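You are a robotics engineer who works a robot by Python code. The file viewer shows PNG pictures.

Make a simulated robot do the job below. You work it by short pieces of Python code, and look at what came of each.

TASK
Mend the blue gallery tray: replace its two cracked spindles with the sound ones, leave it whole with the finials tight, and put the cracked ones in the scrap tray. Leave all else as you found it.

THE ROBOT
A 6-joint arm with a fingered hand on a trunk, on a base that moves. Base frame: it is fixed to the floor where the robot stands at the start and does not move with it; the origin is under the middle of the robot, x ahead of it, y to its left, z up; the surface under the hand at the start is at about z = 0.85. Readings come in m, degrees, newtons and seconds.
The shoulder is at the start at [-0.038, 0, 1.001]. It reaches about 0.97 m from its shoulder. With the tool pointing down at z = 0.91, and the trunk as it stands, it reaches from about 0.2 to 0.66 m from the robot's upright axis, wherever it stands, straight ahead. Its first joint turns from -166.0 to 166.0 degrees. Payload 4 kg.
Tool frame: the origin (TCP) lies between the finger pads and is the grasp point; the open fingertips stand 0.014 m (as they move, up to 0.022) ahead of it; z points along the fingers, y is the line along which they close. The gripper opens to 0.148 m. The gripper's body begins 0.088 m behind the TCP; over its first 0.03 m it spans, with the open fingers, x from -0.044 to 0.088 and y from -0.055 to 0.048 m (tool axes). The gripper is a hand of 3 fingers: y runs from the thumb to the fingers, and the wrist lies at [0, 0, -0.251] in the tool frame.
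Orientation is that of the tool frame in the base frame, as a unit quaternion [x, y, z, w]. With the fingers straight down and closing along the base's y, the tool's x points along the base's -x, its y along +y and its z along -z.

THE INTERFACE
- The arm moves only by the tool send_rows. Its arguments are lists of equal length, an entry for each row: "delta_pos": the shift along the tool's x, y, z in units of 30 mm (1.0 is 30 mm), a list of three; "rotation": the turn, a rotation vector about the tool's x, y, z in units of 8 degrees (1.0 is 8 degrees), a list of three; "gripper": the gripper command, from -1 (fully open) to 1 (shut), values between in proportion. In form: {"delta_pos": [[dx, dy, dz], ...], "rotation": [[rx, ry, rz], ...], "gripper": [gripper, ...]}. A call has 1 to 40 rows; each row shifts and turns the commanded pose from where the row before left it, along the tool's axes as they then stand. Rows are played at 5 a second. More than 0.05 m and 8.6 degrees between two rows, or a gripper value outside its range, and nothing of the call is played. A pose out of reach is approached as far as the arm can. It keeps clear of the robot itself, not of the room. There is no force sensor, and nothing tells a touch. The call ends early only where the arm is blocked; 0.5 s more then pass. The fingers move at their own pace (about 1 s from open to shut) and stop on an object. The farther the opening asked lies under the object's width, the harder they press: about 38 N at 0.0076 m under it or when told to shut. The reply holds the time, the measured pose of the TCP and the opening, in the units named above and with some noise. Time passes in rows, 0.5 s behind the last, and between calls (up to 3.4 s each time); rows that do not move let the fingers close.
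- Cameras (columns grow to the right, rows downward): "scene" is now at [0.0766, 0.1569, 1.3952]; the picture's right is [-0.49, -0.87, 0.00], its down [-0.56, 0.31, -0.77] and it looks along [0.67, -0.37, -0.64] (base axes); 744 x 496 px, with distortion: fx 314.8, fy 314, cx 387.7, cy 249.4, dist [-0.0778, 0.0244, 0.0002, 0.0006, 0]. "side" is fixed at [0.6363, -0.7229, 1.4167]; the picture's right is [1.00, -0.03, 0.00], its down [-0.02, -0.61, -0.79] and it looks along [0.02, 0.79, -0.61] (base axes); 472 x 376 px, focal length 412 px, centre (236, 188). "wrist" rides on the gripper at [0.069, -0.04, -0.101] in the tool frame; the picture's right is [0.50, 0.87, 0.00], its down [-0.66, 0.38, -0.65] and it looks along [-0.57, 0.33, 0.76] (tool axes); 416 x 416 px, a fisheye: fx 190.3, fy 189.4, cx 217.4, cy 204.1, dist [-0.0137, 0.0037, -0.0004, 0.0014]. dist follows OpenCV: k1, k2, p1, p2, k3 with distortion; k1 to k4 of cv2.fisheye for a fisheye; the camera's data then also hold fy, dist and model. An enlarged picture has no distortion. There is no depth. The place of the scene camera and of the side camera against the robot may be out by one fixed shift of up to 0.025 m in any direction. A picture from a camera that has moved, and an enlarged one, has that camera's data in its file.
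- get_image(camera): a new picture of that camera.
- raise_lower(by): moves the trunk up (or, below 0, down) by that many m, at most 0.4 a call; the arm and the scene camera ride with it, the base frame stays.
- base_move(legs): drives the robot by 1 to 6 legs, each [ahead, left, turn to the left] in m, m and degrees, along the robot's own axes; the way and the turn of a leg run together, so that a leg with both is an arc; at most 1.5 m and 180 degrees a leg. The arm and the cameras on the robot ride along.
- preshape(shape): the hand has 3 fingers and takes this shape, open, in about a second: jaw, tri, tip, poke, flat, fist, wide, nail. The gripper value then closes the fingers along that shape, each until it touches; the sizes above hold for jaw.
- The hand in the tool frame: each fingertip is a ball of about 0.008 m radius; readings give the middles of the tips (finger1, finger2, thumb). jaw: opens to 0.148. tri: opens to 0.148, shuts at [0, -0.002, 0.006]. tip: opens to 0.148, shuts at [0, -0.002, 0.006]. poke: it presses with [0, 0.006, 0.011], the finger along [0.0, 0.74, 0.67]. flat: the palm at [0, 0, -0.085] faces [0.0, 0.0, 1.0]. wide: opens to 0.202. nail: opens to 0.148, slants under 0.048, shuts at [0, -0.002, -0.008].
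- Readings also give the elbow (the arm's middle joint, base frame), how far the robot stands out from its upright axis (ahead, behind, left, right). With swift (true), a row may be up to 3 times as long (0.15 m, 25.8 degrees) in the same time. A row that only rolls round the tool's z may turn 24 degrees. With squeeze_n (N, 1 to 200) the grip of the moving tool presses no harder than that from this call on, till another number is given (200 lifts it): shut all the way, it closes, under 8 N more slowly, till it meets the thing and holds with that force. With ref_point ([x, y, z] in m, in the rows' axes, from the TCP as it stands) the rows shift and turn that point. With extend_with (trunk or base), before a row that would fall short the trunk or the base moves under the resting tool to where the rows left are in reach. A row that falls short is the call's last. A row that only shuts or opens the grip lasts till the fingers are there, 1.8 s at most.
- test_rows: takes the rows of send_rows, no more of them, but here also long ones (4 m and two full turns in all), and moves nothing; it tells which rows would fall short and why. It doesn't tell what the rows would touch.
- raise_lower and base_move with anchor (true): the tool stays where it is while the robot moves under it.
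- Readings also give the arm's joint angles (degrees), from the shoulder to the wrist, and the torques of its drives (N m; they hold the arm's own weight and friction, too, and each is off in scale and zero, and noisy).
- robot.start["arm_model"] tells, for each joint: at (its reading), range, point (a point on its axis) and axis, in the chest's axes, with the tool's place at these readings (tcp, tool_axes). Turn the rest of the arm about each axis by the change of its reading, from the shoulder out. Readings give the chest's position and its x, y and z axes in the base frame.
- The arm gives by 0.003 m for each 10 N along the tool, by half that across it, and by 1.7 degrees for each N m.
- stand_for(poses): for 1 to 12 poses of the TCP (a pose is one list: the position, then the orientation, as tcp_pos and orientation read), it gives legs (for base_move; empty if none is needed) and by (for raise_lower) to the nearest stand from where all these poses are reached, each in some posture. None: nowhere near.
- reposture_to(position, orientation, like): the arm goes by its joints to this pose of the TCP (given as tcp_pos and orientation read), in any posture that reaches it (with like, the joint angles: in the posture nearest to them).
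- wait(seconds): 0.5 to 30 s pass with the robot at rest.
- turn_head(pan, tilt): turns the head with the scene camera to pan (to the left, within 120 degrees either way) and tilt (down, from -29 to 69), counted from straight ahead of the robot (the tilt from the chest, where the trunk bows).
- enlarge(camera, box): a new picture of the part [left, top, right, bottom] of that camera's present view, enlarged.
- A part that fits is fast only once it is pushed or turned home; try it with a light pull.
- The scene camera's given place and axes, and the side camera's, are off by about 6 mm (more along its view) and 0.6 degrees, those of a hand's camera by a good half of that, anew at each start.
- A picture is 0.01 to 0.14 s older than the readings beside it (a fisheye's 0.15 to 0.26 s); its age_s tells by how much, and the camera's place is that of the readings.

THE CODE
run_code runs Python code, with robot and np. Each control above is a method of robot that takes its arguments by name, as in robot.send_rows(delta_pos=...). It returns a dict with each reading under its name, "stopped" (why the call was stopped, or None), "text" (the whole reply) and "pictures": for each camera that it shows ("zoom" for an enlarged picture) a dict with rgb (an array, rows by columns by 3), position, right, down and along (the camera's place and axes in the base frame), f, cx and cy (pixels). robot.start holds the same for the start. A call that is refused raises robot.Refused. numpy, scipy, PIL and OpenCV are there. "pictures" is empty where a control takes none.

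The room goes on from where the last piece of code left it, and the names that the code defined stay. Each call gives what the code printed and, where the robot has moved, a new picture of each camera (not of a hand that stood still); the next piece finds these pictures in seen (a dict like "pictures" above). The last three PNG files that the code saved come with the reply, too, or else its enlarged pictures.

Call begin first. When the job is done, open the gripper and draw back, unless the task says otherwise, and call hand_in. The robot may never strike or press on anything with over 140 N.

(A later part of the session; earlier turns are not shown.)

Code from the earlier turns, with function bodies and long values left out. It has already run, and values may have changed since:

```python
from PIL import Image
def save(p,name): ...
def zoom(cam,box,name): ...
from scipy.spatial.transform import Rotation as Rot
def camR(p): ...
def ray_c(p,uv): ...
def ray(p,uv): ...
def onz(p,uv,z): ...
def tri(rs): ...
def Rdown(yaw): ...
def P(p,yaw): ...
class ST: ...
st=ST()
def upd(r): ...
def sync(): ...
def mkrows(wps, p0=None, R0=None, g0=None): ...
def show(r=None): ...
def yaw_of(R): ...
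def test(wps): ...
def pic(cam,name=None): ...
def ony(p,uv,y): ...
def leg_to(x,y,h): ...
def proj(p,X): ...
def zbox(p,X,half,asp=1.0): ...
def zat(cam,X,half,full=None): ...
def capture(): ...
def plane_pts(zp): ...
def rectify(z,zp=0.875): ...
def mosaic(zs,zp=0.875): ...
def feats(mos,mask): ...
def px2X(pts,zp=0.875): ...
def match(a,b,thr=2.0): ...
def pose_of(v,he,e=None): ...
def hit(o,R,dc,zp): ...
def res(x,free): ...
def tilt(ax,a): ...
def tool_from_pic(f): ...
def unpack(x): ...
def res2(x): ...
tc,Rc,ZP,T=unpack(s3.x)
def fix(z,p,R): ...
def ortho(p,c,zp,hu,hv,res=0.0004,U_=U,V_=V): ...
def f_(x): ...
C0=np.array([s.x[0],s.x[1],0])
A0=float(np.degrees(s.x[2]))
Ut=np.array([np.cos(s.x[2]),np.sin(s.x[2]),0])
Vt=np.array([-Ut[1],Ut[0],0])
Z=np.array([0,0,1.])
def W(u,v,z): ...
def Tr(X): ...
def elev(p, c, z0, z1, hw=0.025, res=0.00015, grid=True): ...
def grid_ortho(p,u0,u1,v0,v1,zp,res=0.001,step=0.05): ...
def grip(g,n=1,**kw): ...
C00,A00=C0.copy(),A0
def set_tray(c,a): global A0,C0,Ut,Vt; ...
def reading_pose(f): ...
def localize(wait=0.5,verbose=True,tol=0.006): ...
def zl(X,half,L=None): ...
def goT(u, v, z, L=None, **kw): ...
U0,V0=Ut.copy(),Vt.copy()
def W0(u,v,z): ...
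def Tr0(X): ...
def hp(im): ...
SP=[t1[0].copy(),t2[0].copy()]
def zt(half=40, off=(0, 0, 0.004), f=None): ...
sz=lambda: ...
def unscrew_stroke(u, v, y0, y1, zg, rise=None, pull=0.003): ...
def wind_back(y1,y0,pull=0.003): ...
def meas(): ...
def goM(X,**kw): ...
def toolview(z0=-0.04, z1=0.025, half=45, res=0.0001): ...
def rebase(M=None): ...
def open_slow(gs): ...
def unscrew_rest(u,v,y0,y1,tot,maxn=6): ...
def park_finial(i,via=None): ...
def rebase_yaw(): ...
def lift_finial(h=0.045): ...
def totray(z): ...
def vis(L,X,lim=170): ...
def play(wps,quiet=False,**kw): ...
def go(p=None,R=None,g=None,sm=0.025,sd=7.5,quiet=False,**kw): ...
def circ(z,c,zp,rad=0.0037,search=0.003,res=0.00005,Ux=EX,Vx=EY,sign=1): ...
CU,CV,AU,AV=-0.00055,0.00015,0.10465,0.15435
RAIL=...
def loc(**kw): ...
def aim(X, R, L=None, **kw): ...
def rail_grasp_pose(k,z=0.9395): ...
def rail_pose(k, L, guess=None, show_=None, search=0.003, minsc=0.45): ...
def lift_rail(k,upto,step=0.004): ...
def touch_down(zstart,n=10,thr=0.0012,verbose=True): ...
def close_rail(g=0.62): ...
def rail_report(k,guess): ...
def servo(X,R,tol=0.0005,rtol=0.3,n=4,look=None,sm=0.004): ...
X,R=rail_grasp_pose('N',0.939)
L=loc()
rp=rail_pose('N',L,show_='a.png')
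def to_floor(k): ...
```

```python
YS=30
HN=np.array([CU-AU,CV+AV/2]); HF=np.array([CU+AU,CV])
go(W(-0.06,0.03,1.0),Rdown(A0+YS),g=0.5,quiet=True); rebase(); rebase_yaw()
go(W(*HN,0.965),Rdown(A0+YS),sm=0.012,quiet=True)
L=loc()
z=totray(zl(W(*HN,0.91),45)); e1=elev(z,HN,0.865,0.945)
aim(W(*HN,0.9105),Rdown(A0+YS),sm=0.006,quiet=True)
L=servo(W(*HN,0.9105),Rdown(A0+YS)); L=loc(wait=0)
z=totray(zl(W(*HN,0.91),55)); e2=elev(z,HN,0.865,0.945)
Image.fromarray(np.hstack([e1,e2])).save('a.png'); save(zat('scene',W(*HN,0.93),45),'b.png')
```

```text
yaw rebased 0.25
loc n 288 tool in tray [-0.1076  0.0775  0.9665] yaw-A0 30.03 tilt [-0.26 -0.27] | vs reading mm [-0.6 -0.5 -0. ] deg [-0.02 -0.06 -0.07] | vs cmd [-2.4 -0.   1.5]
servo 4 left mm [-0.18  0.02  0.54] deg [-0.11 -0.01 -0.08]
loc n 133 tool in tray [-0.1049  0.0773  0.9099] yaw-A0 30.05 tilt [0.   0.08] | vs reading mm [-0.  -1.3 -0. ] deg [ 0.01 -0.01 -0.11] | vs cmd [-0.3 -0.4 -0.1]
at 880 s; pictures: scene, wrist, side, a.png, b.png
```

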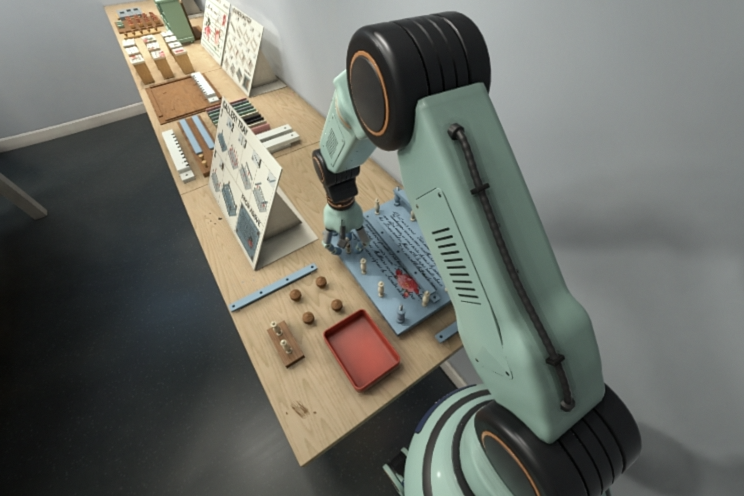

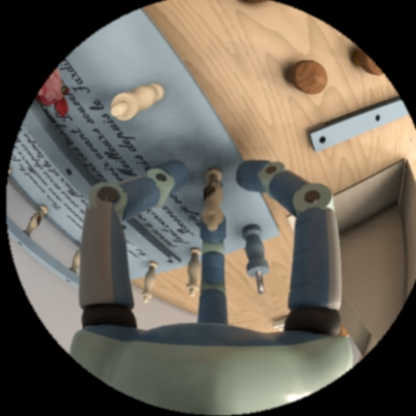

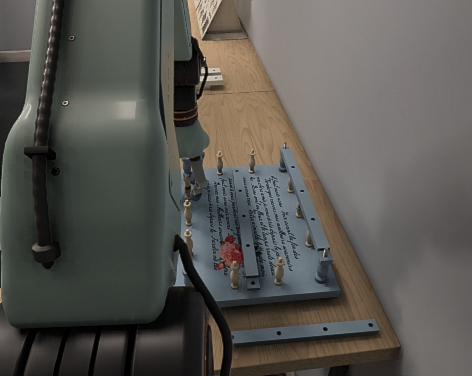

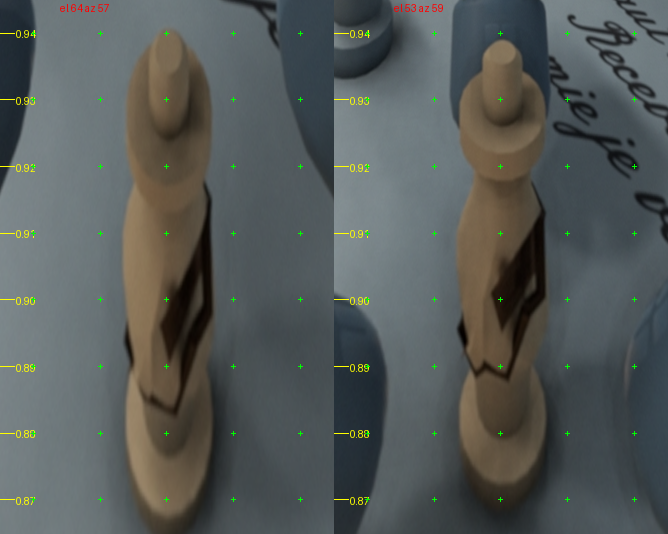

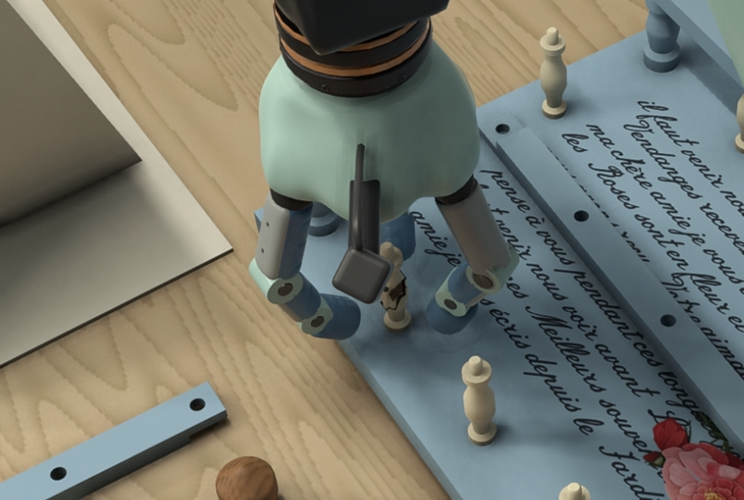

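```python
ims=[toolview(-0.045,0.04,half=55,res=0.00013)]
for g in (0.6,0.7,0.76,0.81,0.86):
    r=grip(g,4,squeeze_n=200); print(g,r['opening'],r['fingertips'])
    if g>0.75: ims.append(toolview(-0.045,0.04,half=55,res=0.00013))
Image.fromarray(np.hstack(ims)).save('a.png')
```

```text
0.6 0.0289 [[0.0205, 0.0119, 0.0057], [-0.0199, 0.0122, 0.0059], [0.0, -0.0228, 0.0059]]
0.7 0.023 [[0.0127, 0.0074, 0.004], [-0.0128, 0.0069, 0.0037], [0.0, -0.0159, 0.0042]]
0.76 0.0177 [[0.0148, 0.0086, 0.0059], [-0.0163, 0.0093, 0.0063], [0.0, -0.0168, 0.006]]
0.81 0.0152 [[0.0113, 0.0057, 0.0035], [-0.0099, 0.0063, 0.0041], [0.0, -0.0128, 0.0049]]
0.86 0.016 [[0.0101, 0.0061, 0.0032], [-0.0091, 0.0057, 0.0044], [0.0005, -0.0113, 0.0043]]
at 886 s; pictures: scene, wrist, side, a.png
```

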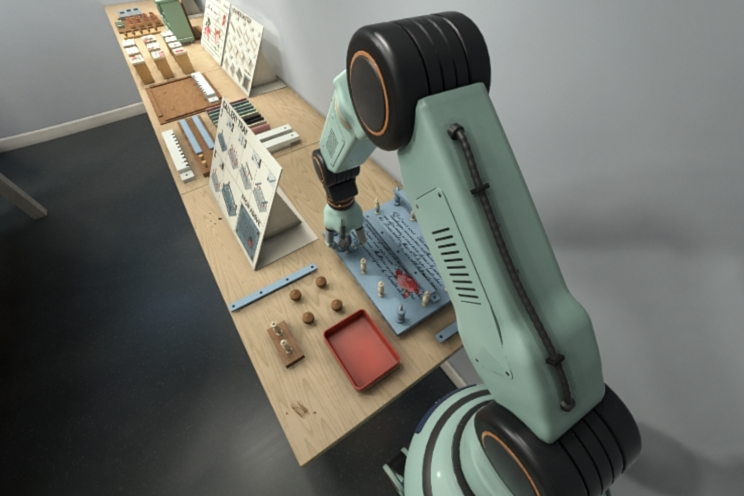

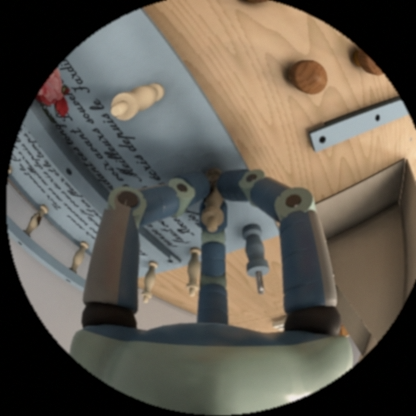

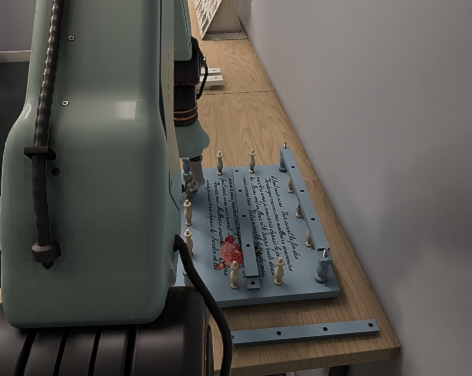

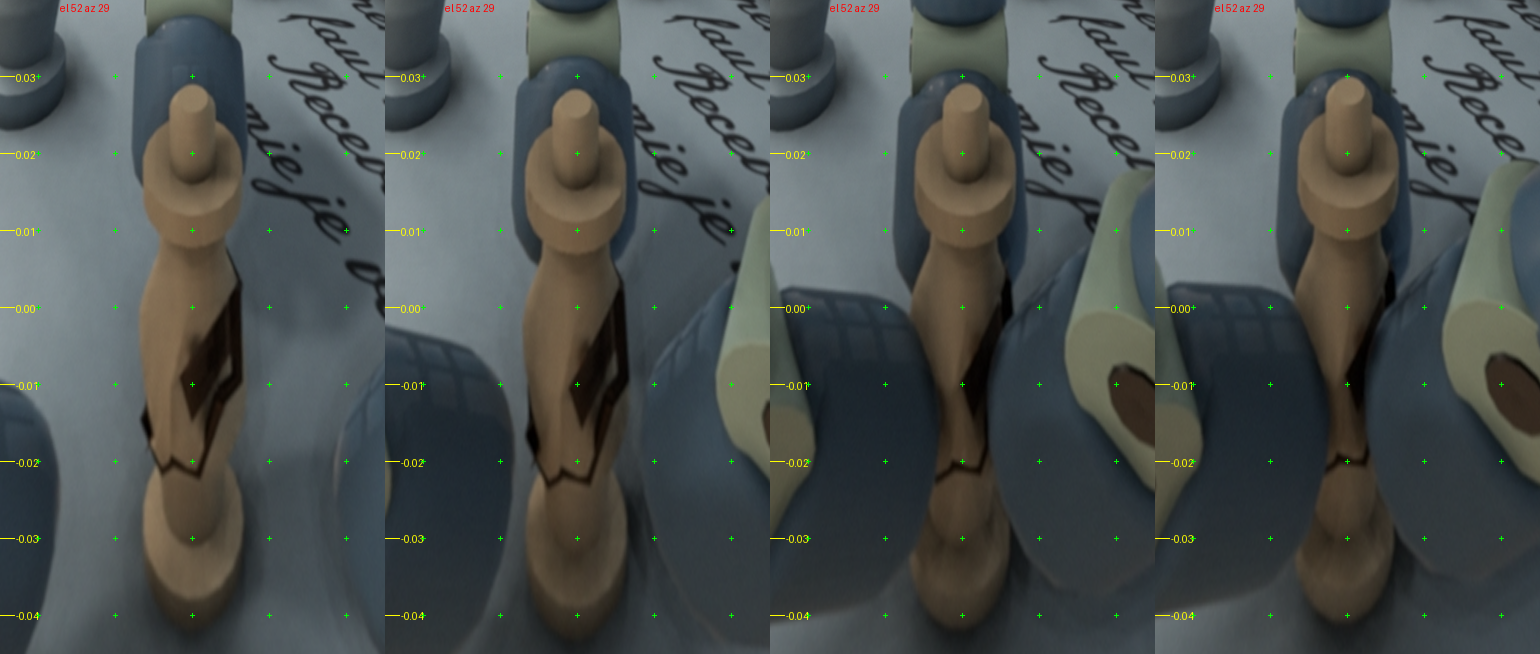

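```python
ims=[]
for dz in (0.005,0.006,0.012):
    go(st.cp+Z*dz,sm=0.0015,quiet=True); ims.append(toolview(-0.05,0.04,half=55,res=0.00013)); print(st.r['fingertips'])
Image.fromarray(np.hstack(ims)).save('a.png')
L=loc()
z=totray(zl(W(*HN,ZP),35)); X_,s_,im=circ(z,HN,ZP); print(X_,s_,HN); Image.fromarray(im).save('c.png')
save(zat('scene',W(*HN,0.92),40),'b.png')
```

```text
[[0.0101, 0.0061, 0.0032], [-0.0091, 0.0057, 0.0044], [0.0005, -0.0113, 0.0043]]
[[0.0101, 0.0061, 0.0032], [-0.0091, 0.0057, 0.0044], [0.0005, -0.0113, 0.0043]]
[[0.0101, 0.0061, 0.0032], [-0.0101, 0.0051, 0.0047], [0.0005, -0.0113, 0.0043]]
loc n 179 tool in tray [-0.1059  0.078   0.9338] yaw-A0 30.02 tilt [0.   0.08] | vs reading mm [-2.1 -1.1  0.4] deg [ 0.05  0.02 -0.11] | vs cmd [-1.3  0.2  0.8]
[-0.1052  0.0773  0.8795] 0.9301330045938287 [-0.1052  0.0773]
at 891 s; pictures: scene, wrist, side, a.png, c.png, b.png
```

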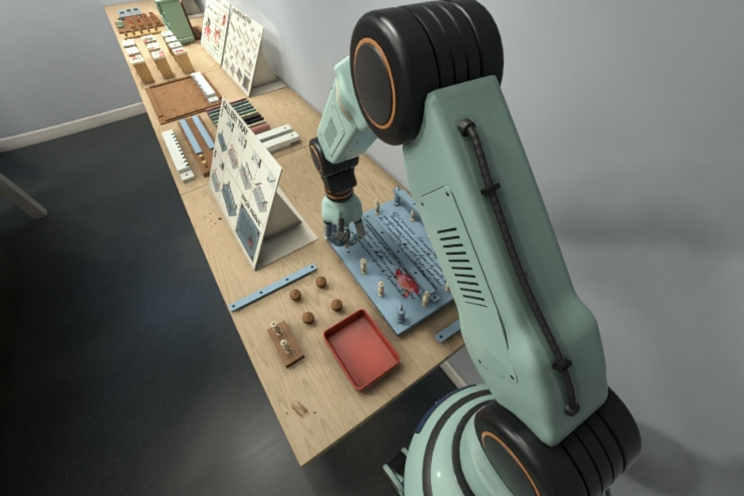

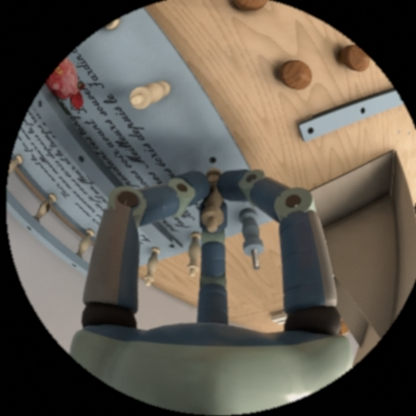

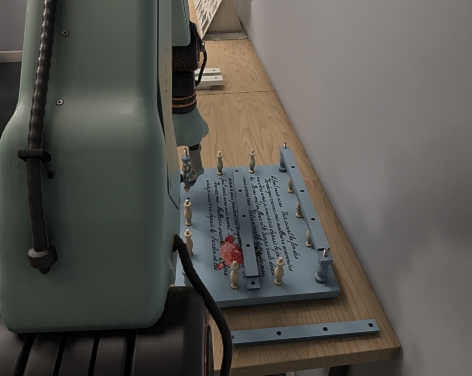

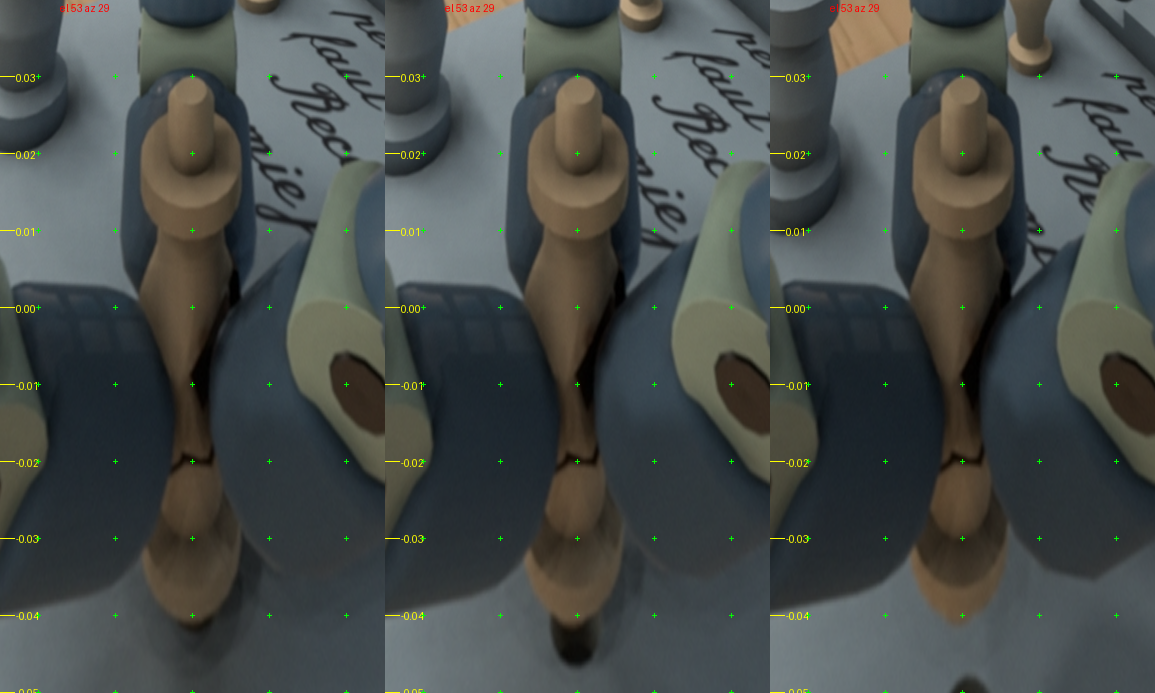

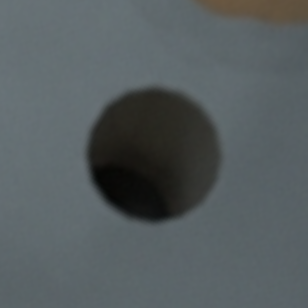

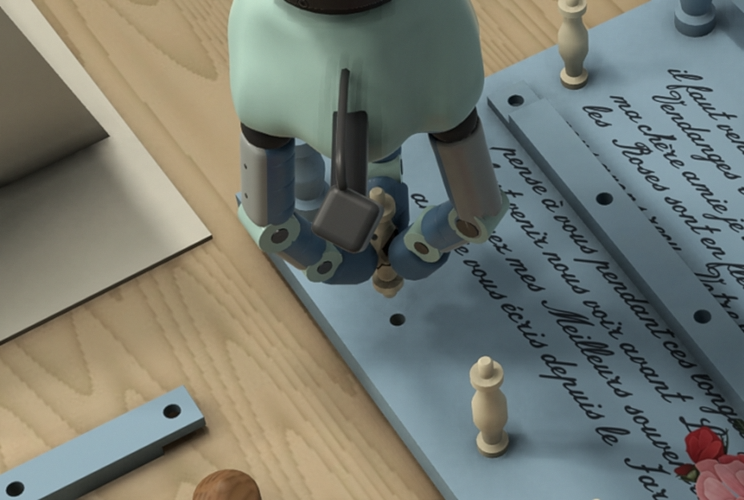

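```python
REFSP=ims[-1]
go(st.cp*[1,1,0]+Z*1.0,sm=0.012,quiet=True); rebase()
go(W0(-0.25,-0.12,0.99),Rdown(A00+30),sm=0.018,quiet=True); rebase(); Ma=meas()
go(W0(-0.25,-0.15,0.97),Rdown(A00-90),sm=0.018,quiet=True); rebase(); Mb=meas()
def grid0(p,*a,**k):
    global C0,Ut,Vt
    sv_=(C0,Ut,Vt); C0,Ut,Vt=C00,U0,V0
    try: return grid_ortho(p,*a,**k)
    finally: C0,Ut,Vt=sv_
Image.fromarray(np.hstack([grid0(M['ff'],-0.35,-0.15,-0.28,-0.04,0.88,res=0.0004,step=0.02) for M in (Ma,Mb)])).save('a.png')
```

```text
at 899 s; pictures: scene, wrist, side, a.png
```

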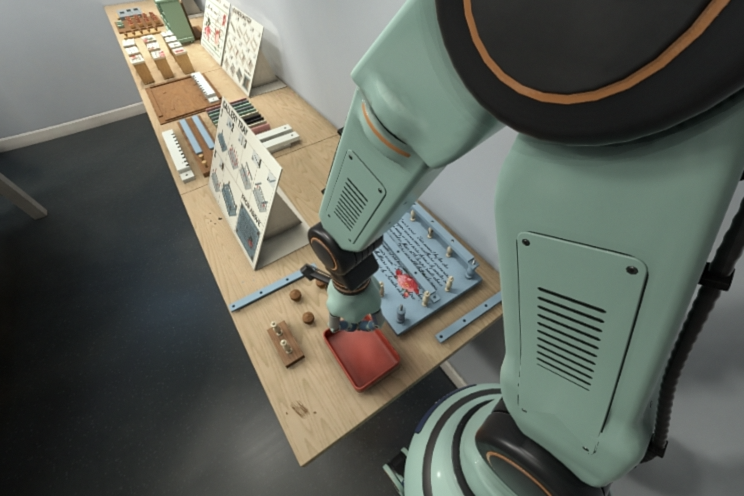

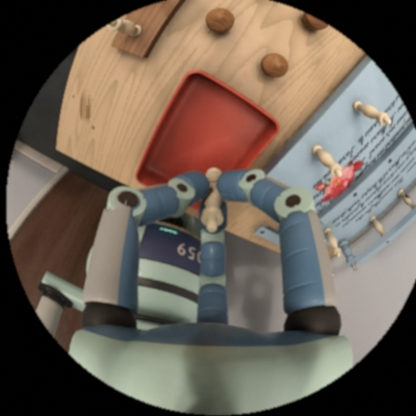

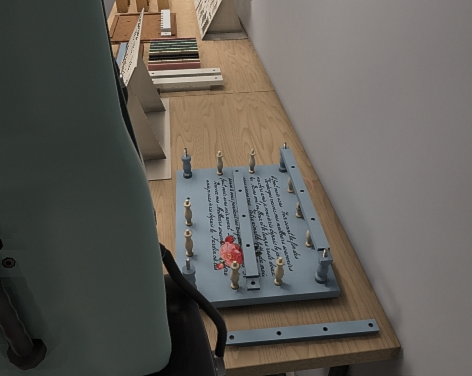

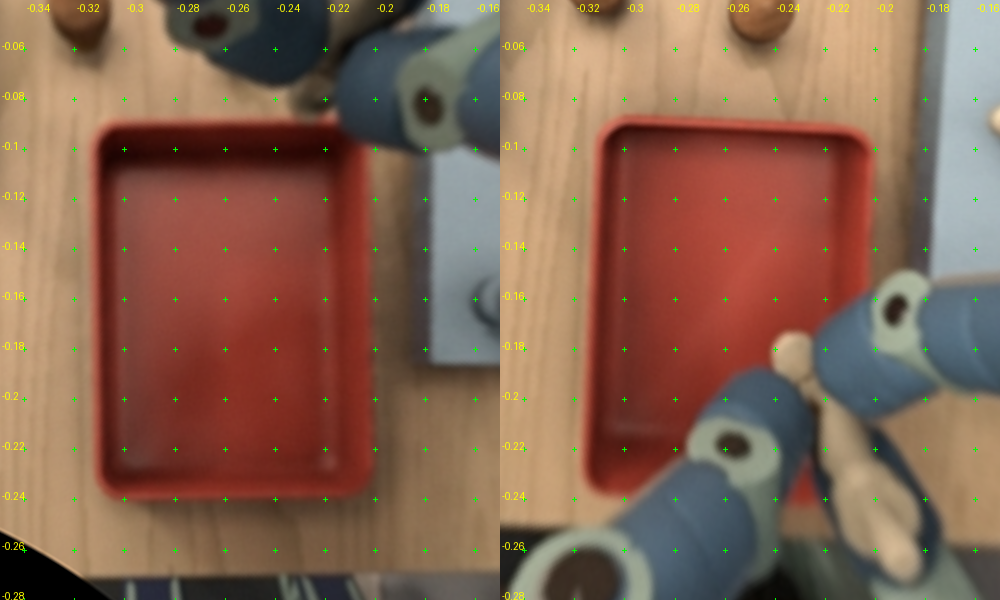

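```python
def scrap(u):
    go(W0(-0.256,-0.15,0.97),Rdown(A00),sm=0.018,quiet=True); upd(robot.wait(seconds=0.5)); rebase()
    Rt=tilt(U0,-22)*Rdown(A00); X=W0(u,-0.208,0.8575)-Rt.apply([0,0,0.038])
    t=test([(X+Z*0.05,Rt,None,0.02,7),(X,None,None,0.02,7)]); print(t)
    if not t.startswith('every'): raise RuntimeError
    go(X+Z*0.05,Rt,sm=0.01,sd=4,quiet=True); upd(robot.wait(seconds=0.5)); rebase()
    go(X,sm=0.005); a=zat('scene',X,45)['rgb']
    open_slow([0.75,0.68,0.6,0.5,0.4,0.4,0.4,0.4]); upd(robot.wait(seconds=1)); b=zat('scene',X,45)['rgb']
    go(st.cp-Rt.apply([0,0,0.03]),sm=0.005,quiet=True)
    go(W0(-0.256,-0.13,0.99),Rdown(A00),sm=0.015,quiet=True); upd(robot.wait(seconds=0.5)); rebase()
    Image.fromarray(np.vstack([a,b])).save('a.png'); save(zl(W0(-0.256,-0.165,0.86),75,st.M),'b.png')
scrap(-0.266)
```

```text
every row is in reach
fingertips at the last pose, as now bent (base frame): [[0.45, -0.337, 0.887], [0.47, -0.336, 0.886], [0.462, -0.352, 0.893]]
t 907.1 p [ 0.4625 -0.3387  0.8912] err mm [-1.   2.1 -1.5] rot err [-0.18  0.24 -0.17] yaw 5.0 op 0.016 q [-11.1, 31.0, 0.0, 130.3, 6.9, 36.3, 6.0] tau [2.19, -16.51, -1.27, -1.47, 0.07, 0.31, 0.01]
at 915 s; pictures: scene, wrist, side, a.png, b.png
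```

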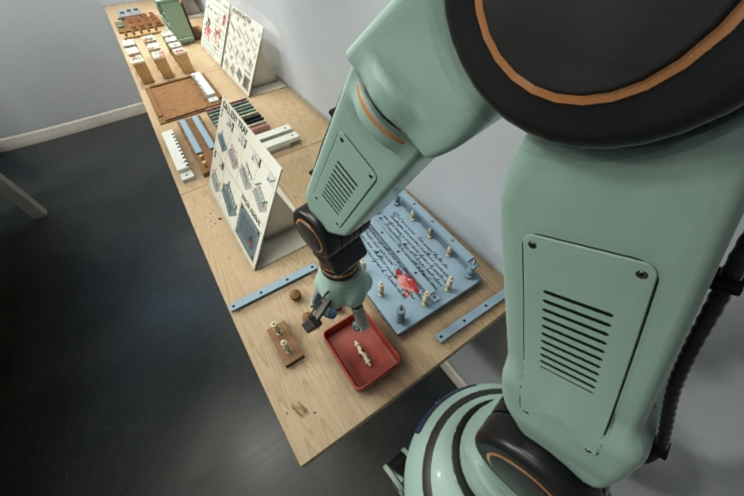

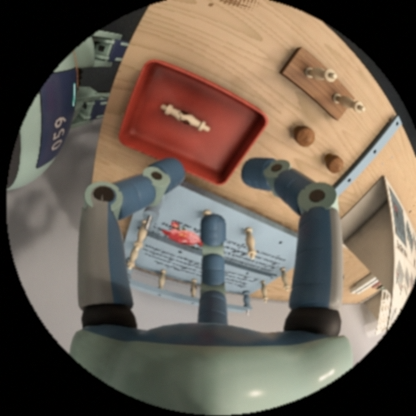

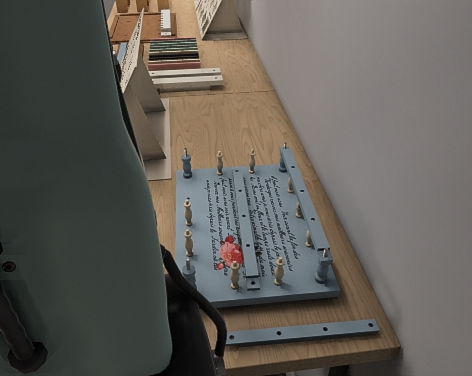

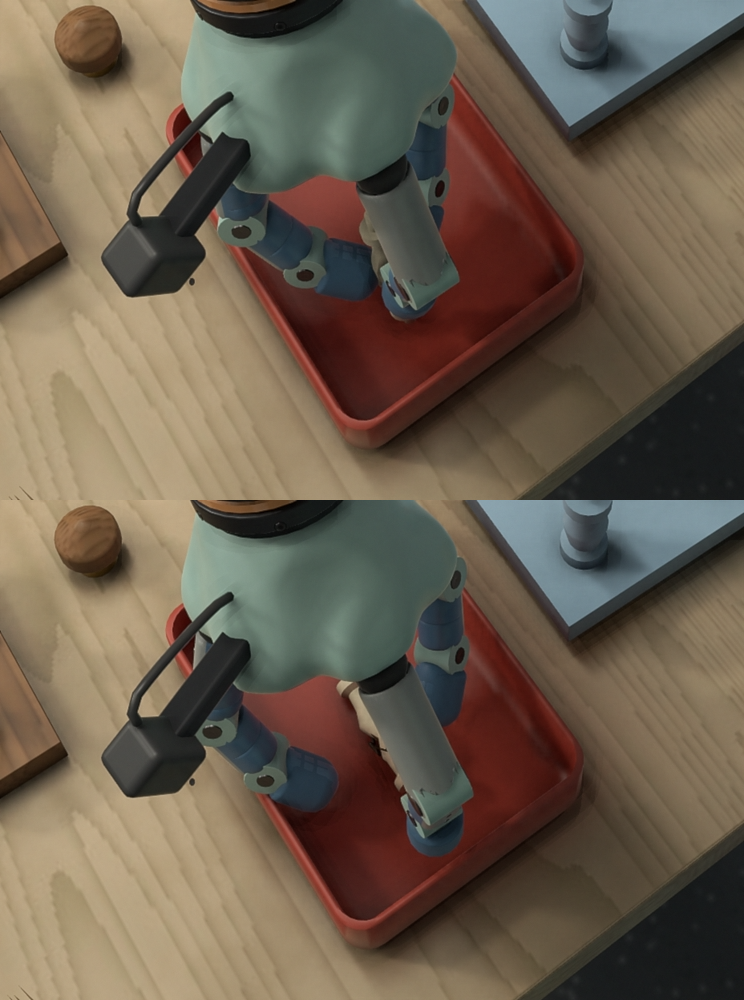

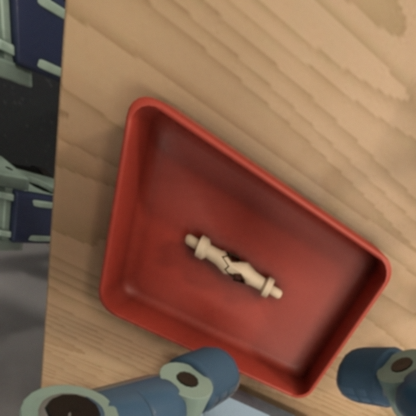

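```python
def look(w=0.5):
    upd(robot.wait(seconds=w)); return meas()
def over_spare(i):
    X=SP[i]*[1,1,0]; R=Rdown(A0+YS)
    go(X+Z*0.98,R,g=0.5,sm=0.018,quiet=True); rebase(look()); rebase_yaw()
    go(X+Z*0.95,R,sm=0.008,quiet=True); M=look(); rebase(M)
    e1=elev(zl(X+Z*0.9,45,M),X,0.855,0.935,res=0.00013)
    go(X+Z*0.897,R,sm=0.006,quiet=True)
    M=servo(X+Z*0.897,R,tol=0.0008,look=look,n=2); print(M['p'])
    Image.fromarray(np.hstack([e1[:615],toolview(-0.045,0.035,half=55,res=0.00013)[:615]])).save('a.png')
over_spare(0)
```

```text
yaw rebased -0.32
servo 2 left mm [ 0.21 -0.   -0.  ] deg [ 0.16  0.16 -0.09]
[ 0.3252 -0.1886  0.897 ]
at 924 s; pictures: scene, wrist, side, a.png
```

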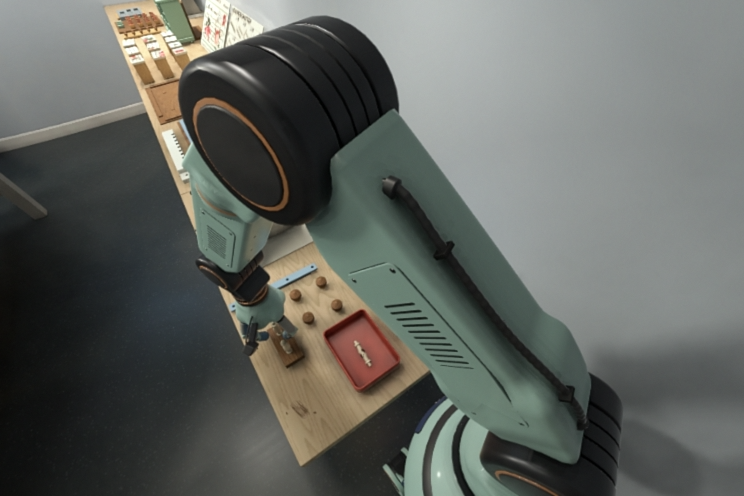

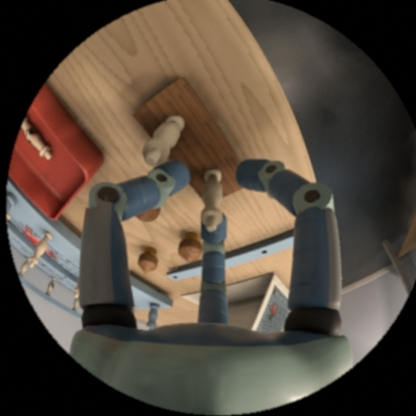

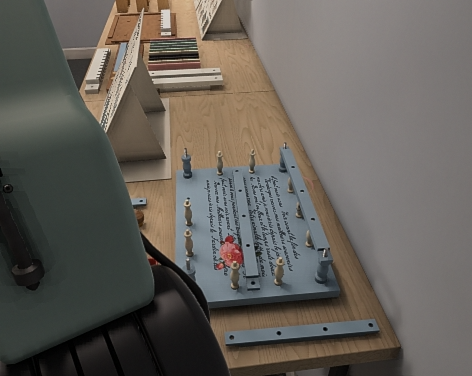

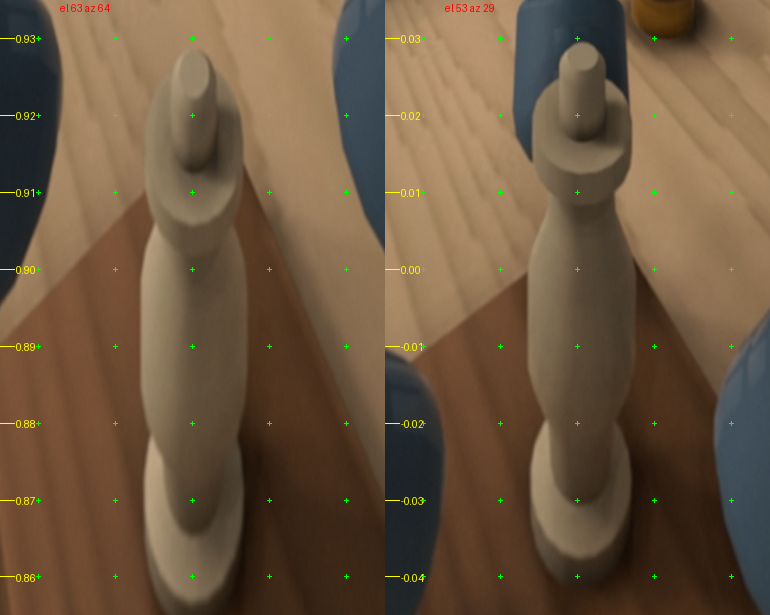

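```python
def close_spindle():
    for g in (0.6,0.7,0.76,0.81,0.86): r=grip(g,4,squeeze_n=200)
    print(r['opening'],r['fingertips'])
close_spindle()
a=toolview(-0.05,0.04,half=55,res=0.00013)
go(st.cp+Z*0.012,sm=0.0015,quiet=True); go(st.cp+Z*0.02,sm=0.004,quiet=True); look()
b=toolview(-0.05,0.04,half=55,res=0.00013)
Image.fromarray(np.hstack([a,b,REFSP])).save('a.png'); print(st.r['fingertips'])
```

```text
0.016 [[0.0085, 0.0061, 0.0027], [-0.0098, 0.0067, 0.0042], [0.0002, -0.012, 0.0038]]
[[0.0085, 0.0061, 0.0027], [-0.0098, 0.0067, 0.0042], [0.0007, -0.012, 0.0034]]
at 934 s; pictures: scene, wrist, side, a.png
```

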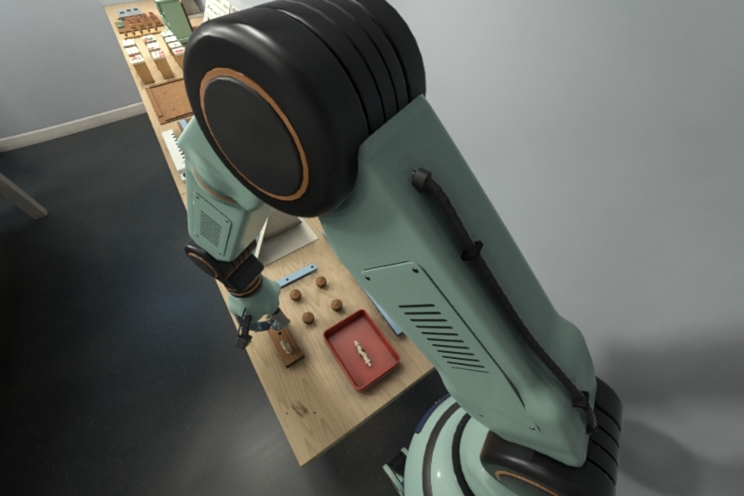

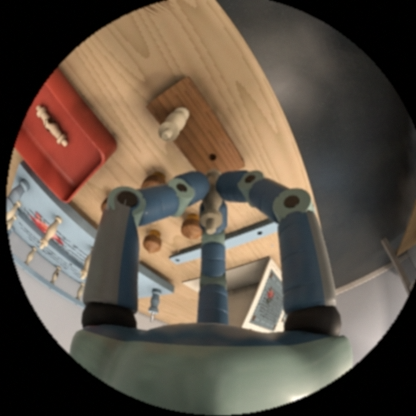

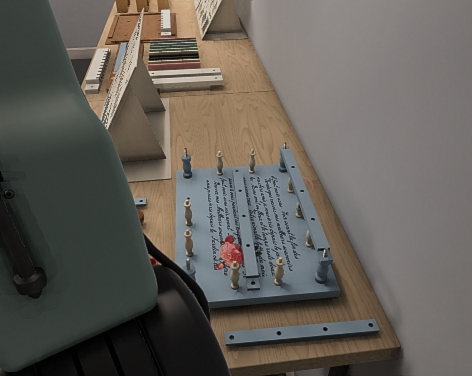

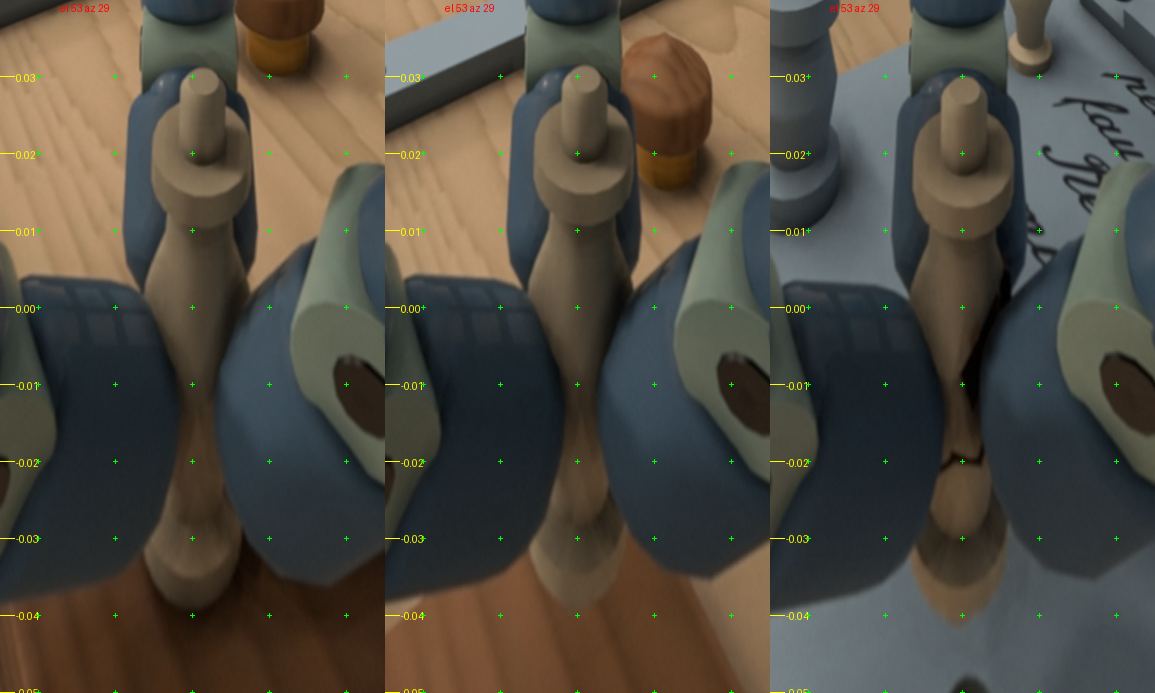

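```python
go(st.cp*[1,1,0]+Z*1.0,sm=0.012,quiet=True)
go(W(*HN,1.0),Rdown(A0+YS),sm=0.018,quiet=True); rebase(look())
go(W(*HN,0.95),sm=0.008,quiet=True)
L=loc(); aim(W(*HN,0.925),Rdown(A0+YS),sm=0.005,quiet=True)
L=servo(W(*HN,0.919),Rdown(A0+YS),tol=0.0004,rtol=0.4,n=5,sm=0.002); L=loc(wait=0)
a=toolview(-0.05,0.04,half=55,res=0.00013)
Image.fromarray(np.hstack([a,ims[1]])).save('a.png'); save(zat('scene',W(*HN,0.895),28),'b.png')
```

```text
loc n 214 tool in tray [-0.1042  0.0779  0.9499] yaw-A0 30.04 tilt [-0.33  0.1 ] | vs reading mm [-0.1 -0.9  0.8] deg [ 0.02 -0.01 -0.08] | vs cmd [ 0.9  0.6 -0.1]
servo 4 left mm [0.01 0.25 0.22] deg [ 0.23  0.09 -0.04]
loc n 155 tool in tray [-0.1052  0.077   0.9188] yaw-A0 30.04 tilt [ 0.06 -0.21] | vs reading mm [-0.4 -0.9  1.3] deg [-0.04 -0.16 -0.09] | vs cmd [1.4 1.  0.2]
at 948 s; pictures: scene, wrist, side, a.png, b.png
```

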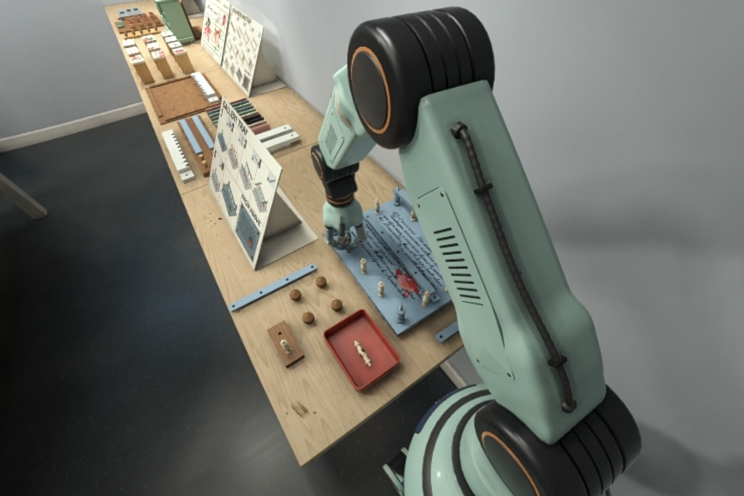

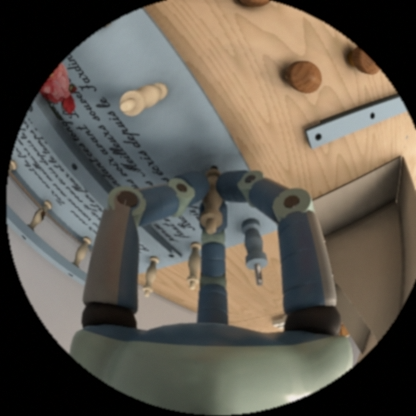

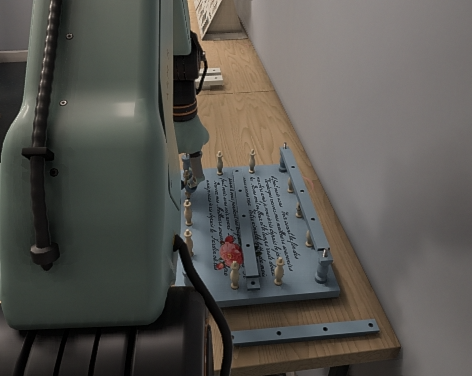

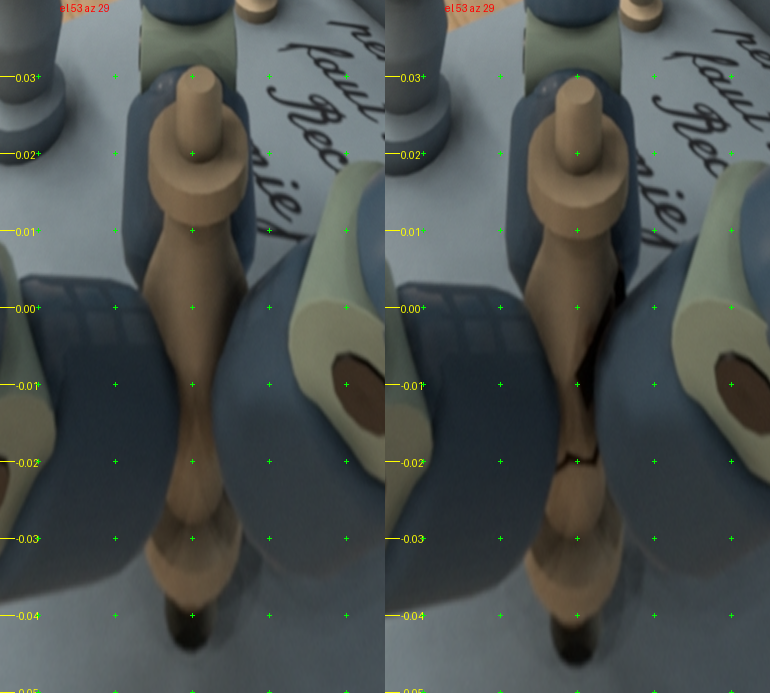

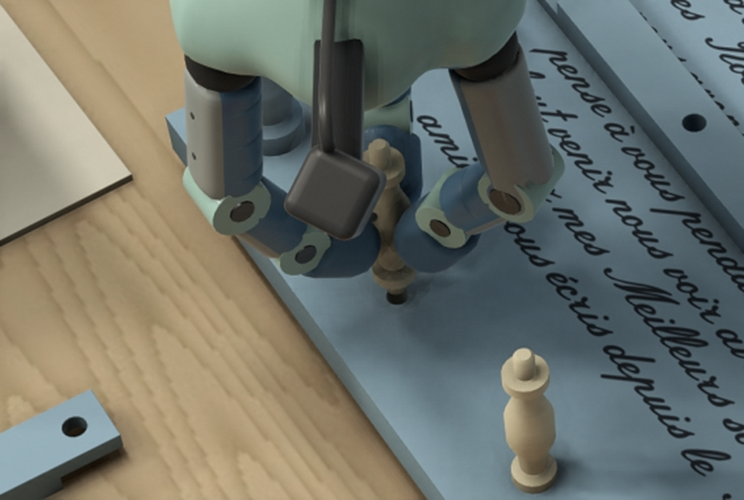

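```python
def insert_spindle(H,zs,off=(0,0)):
    out=[]
    for z_ in zs:
        L=st.L; e=(W(H[0]+off[0],H[1]+off[1],z_)-L['p']); e[:2]=np.where(np.abs(e[:2])>0.0003,0.6*e[:2],0); e[2]=max(e[2],-0.0035)
        go(st.cp+e,sm=0.001,quiet=True); L=loc(); out.append(toolview(-0.05,0.04,half=55,res=0.00015)[:,50:-50])
    return out
o=insert_spindle(HN,[0.9165,0.914,0.9115])
Image.fromarray(np.hstack(o)).save('a.png'); save(zat('scene',W(*HN,0.895),28),'b.png')
```

```text
loc n 136 tool in tray [-0.1049  0.0758  0.9156] yaw-A0 30.02 tilt [ 0.07 -0.23] | vs reading mm [-0.6 -1.   0.8] deg [-0.07 -0.11 -0.06] | vs cmd [ 1.7 -0.2 -0.7]
loc n 144 tool in tray [-0.1054  0.0778  0.914 ] yaw-A0 30.04 tilt [ 0.11 -0.27] | vs reading mm [-0.2 -0.5  1. ] deg [-0.02 -0.16 -0.04] | vs cmd [ 1.4  0.9 -0.7]
loc n 135 tool in tray [-0.1053  0.0777  0.9115] yaw-A0 30.03 tilt [ 0.11 -0.28] | vs reading mm [-0.3 -0.7  0.9] deg [-0.06 -0.15 -0.07] | vs cmd [ 1.4  1.1 -0.8]
at 953 s; pictures: scene, wrist, side, a.png, b.png
```

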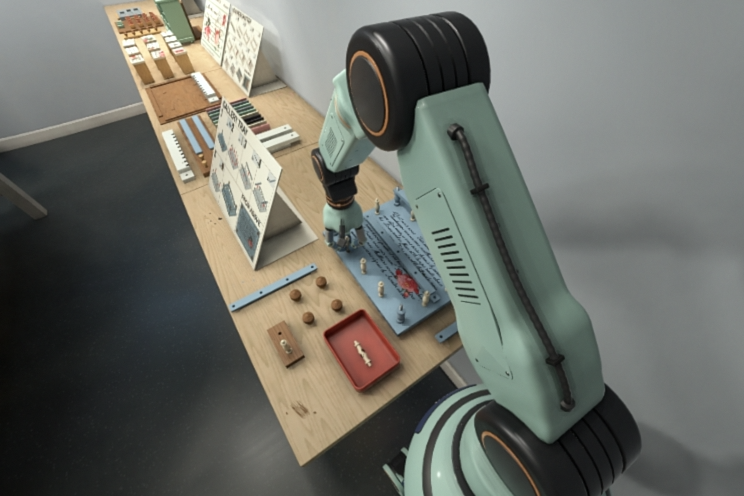

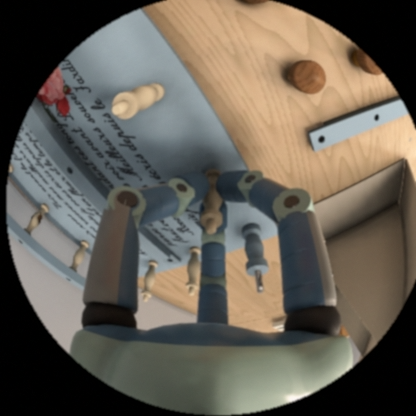

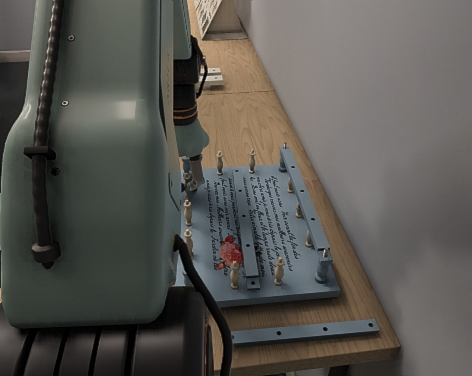

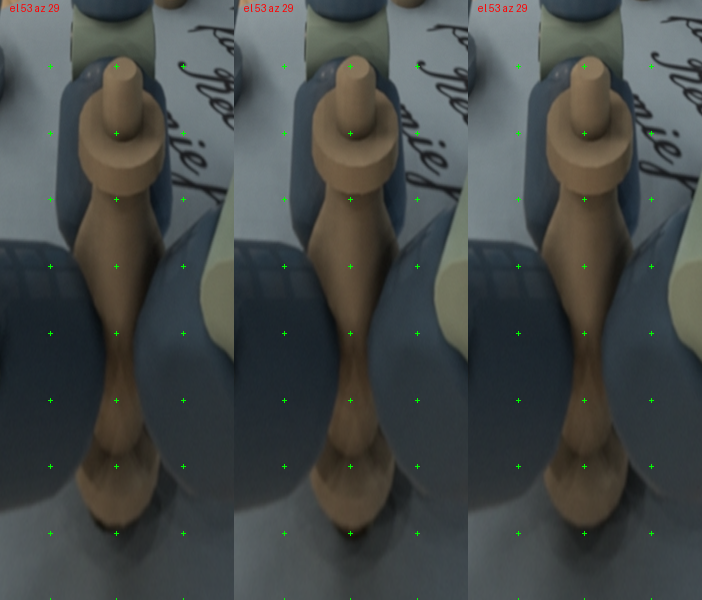

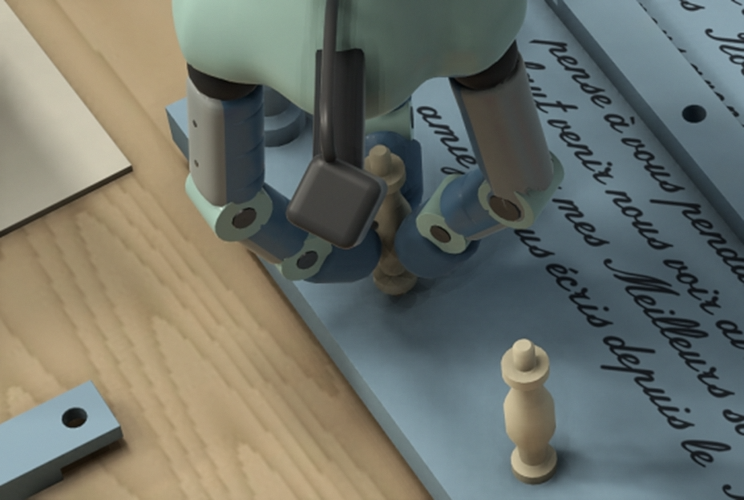

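```python
o=insert_spindle(HN,[0.909,0.9075,0.9065]); print(st.r['joint torques'])
open_slow([0.81,0.76,0.7,0.62,0.55,0.5,0.5]); L=loc()
e2=elev(totray(zl(W(*HN,0.91),55)),HN,0.86,0.95,res=0.00015)
go(st.cp+Z*0.05,sm=0.006,quiet=True); L=loc()
e3=elev(totray(zl(W(*HN,0.91),45)),HN,0.86,0.95,res=0.00015)
Image.fromarray(np.hstack([x[:600] for x in o+[e2,e3]])).save('a.png')
```

```text
loc n 130 tool in tray [-0.105   0.0773  0.9093] yaw-A0 30.09 tilt [ 0.08 -0.2 ] | vs reading mm [-0.9 -1.2  1.1] deg [ 0.02 -0.09 -0.01] | vs cmd [ 1.8  0.9 -0.4]
loc n 120 tool in tray [-0.1055  0.0765  0.9077] yaw-A0 30.06 tilt [ 0.09 -0.22] | vs reading mm [-0.3 -1.2  0.5] deg [-0.05 -0.06 -0.01] | vs cmd [ 1.3  0.1 -0.2]
loc n 125 tool in tray [-0.1055  0.0765  0.9073] yaw-A0 30.05 tilt [ 0.11 -0.22] | vs reading mm [-0.2 -1.3  0.4] deg [-0.08 -0.02 -0.02] | vs cmd [ 1.4 -0.4  0.6]
[2.57, -19.76, -0.81, -4.09, 0.0, 0.05, 0.02]
loc n 128 tool in tray [-0.1057  0.0765  0.9061] yaw-A0 30.07 tilt [ 0.09 -0.23] | vs reading mm [ 0.1 -0.5  0.8] deg [-0.08 -0.09 -0.06] | vs cmd [ 1.2 -0.4 -0.6]
loc n 287 tool in tray [-0.1045  0.0768  0.9568] yaw-A0 30.01 tilt [ 0.11 -0.25] | vs reading mm [-0.4 -0.6  0.5] deg [-0.08 -0.12 -0.09] | vs cmd [ 2.3 -0.1  0.1]
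at 962 s; pictures: scene, wrist, side, a.png
```

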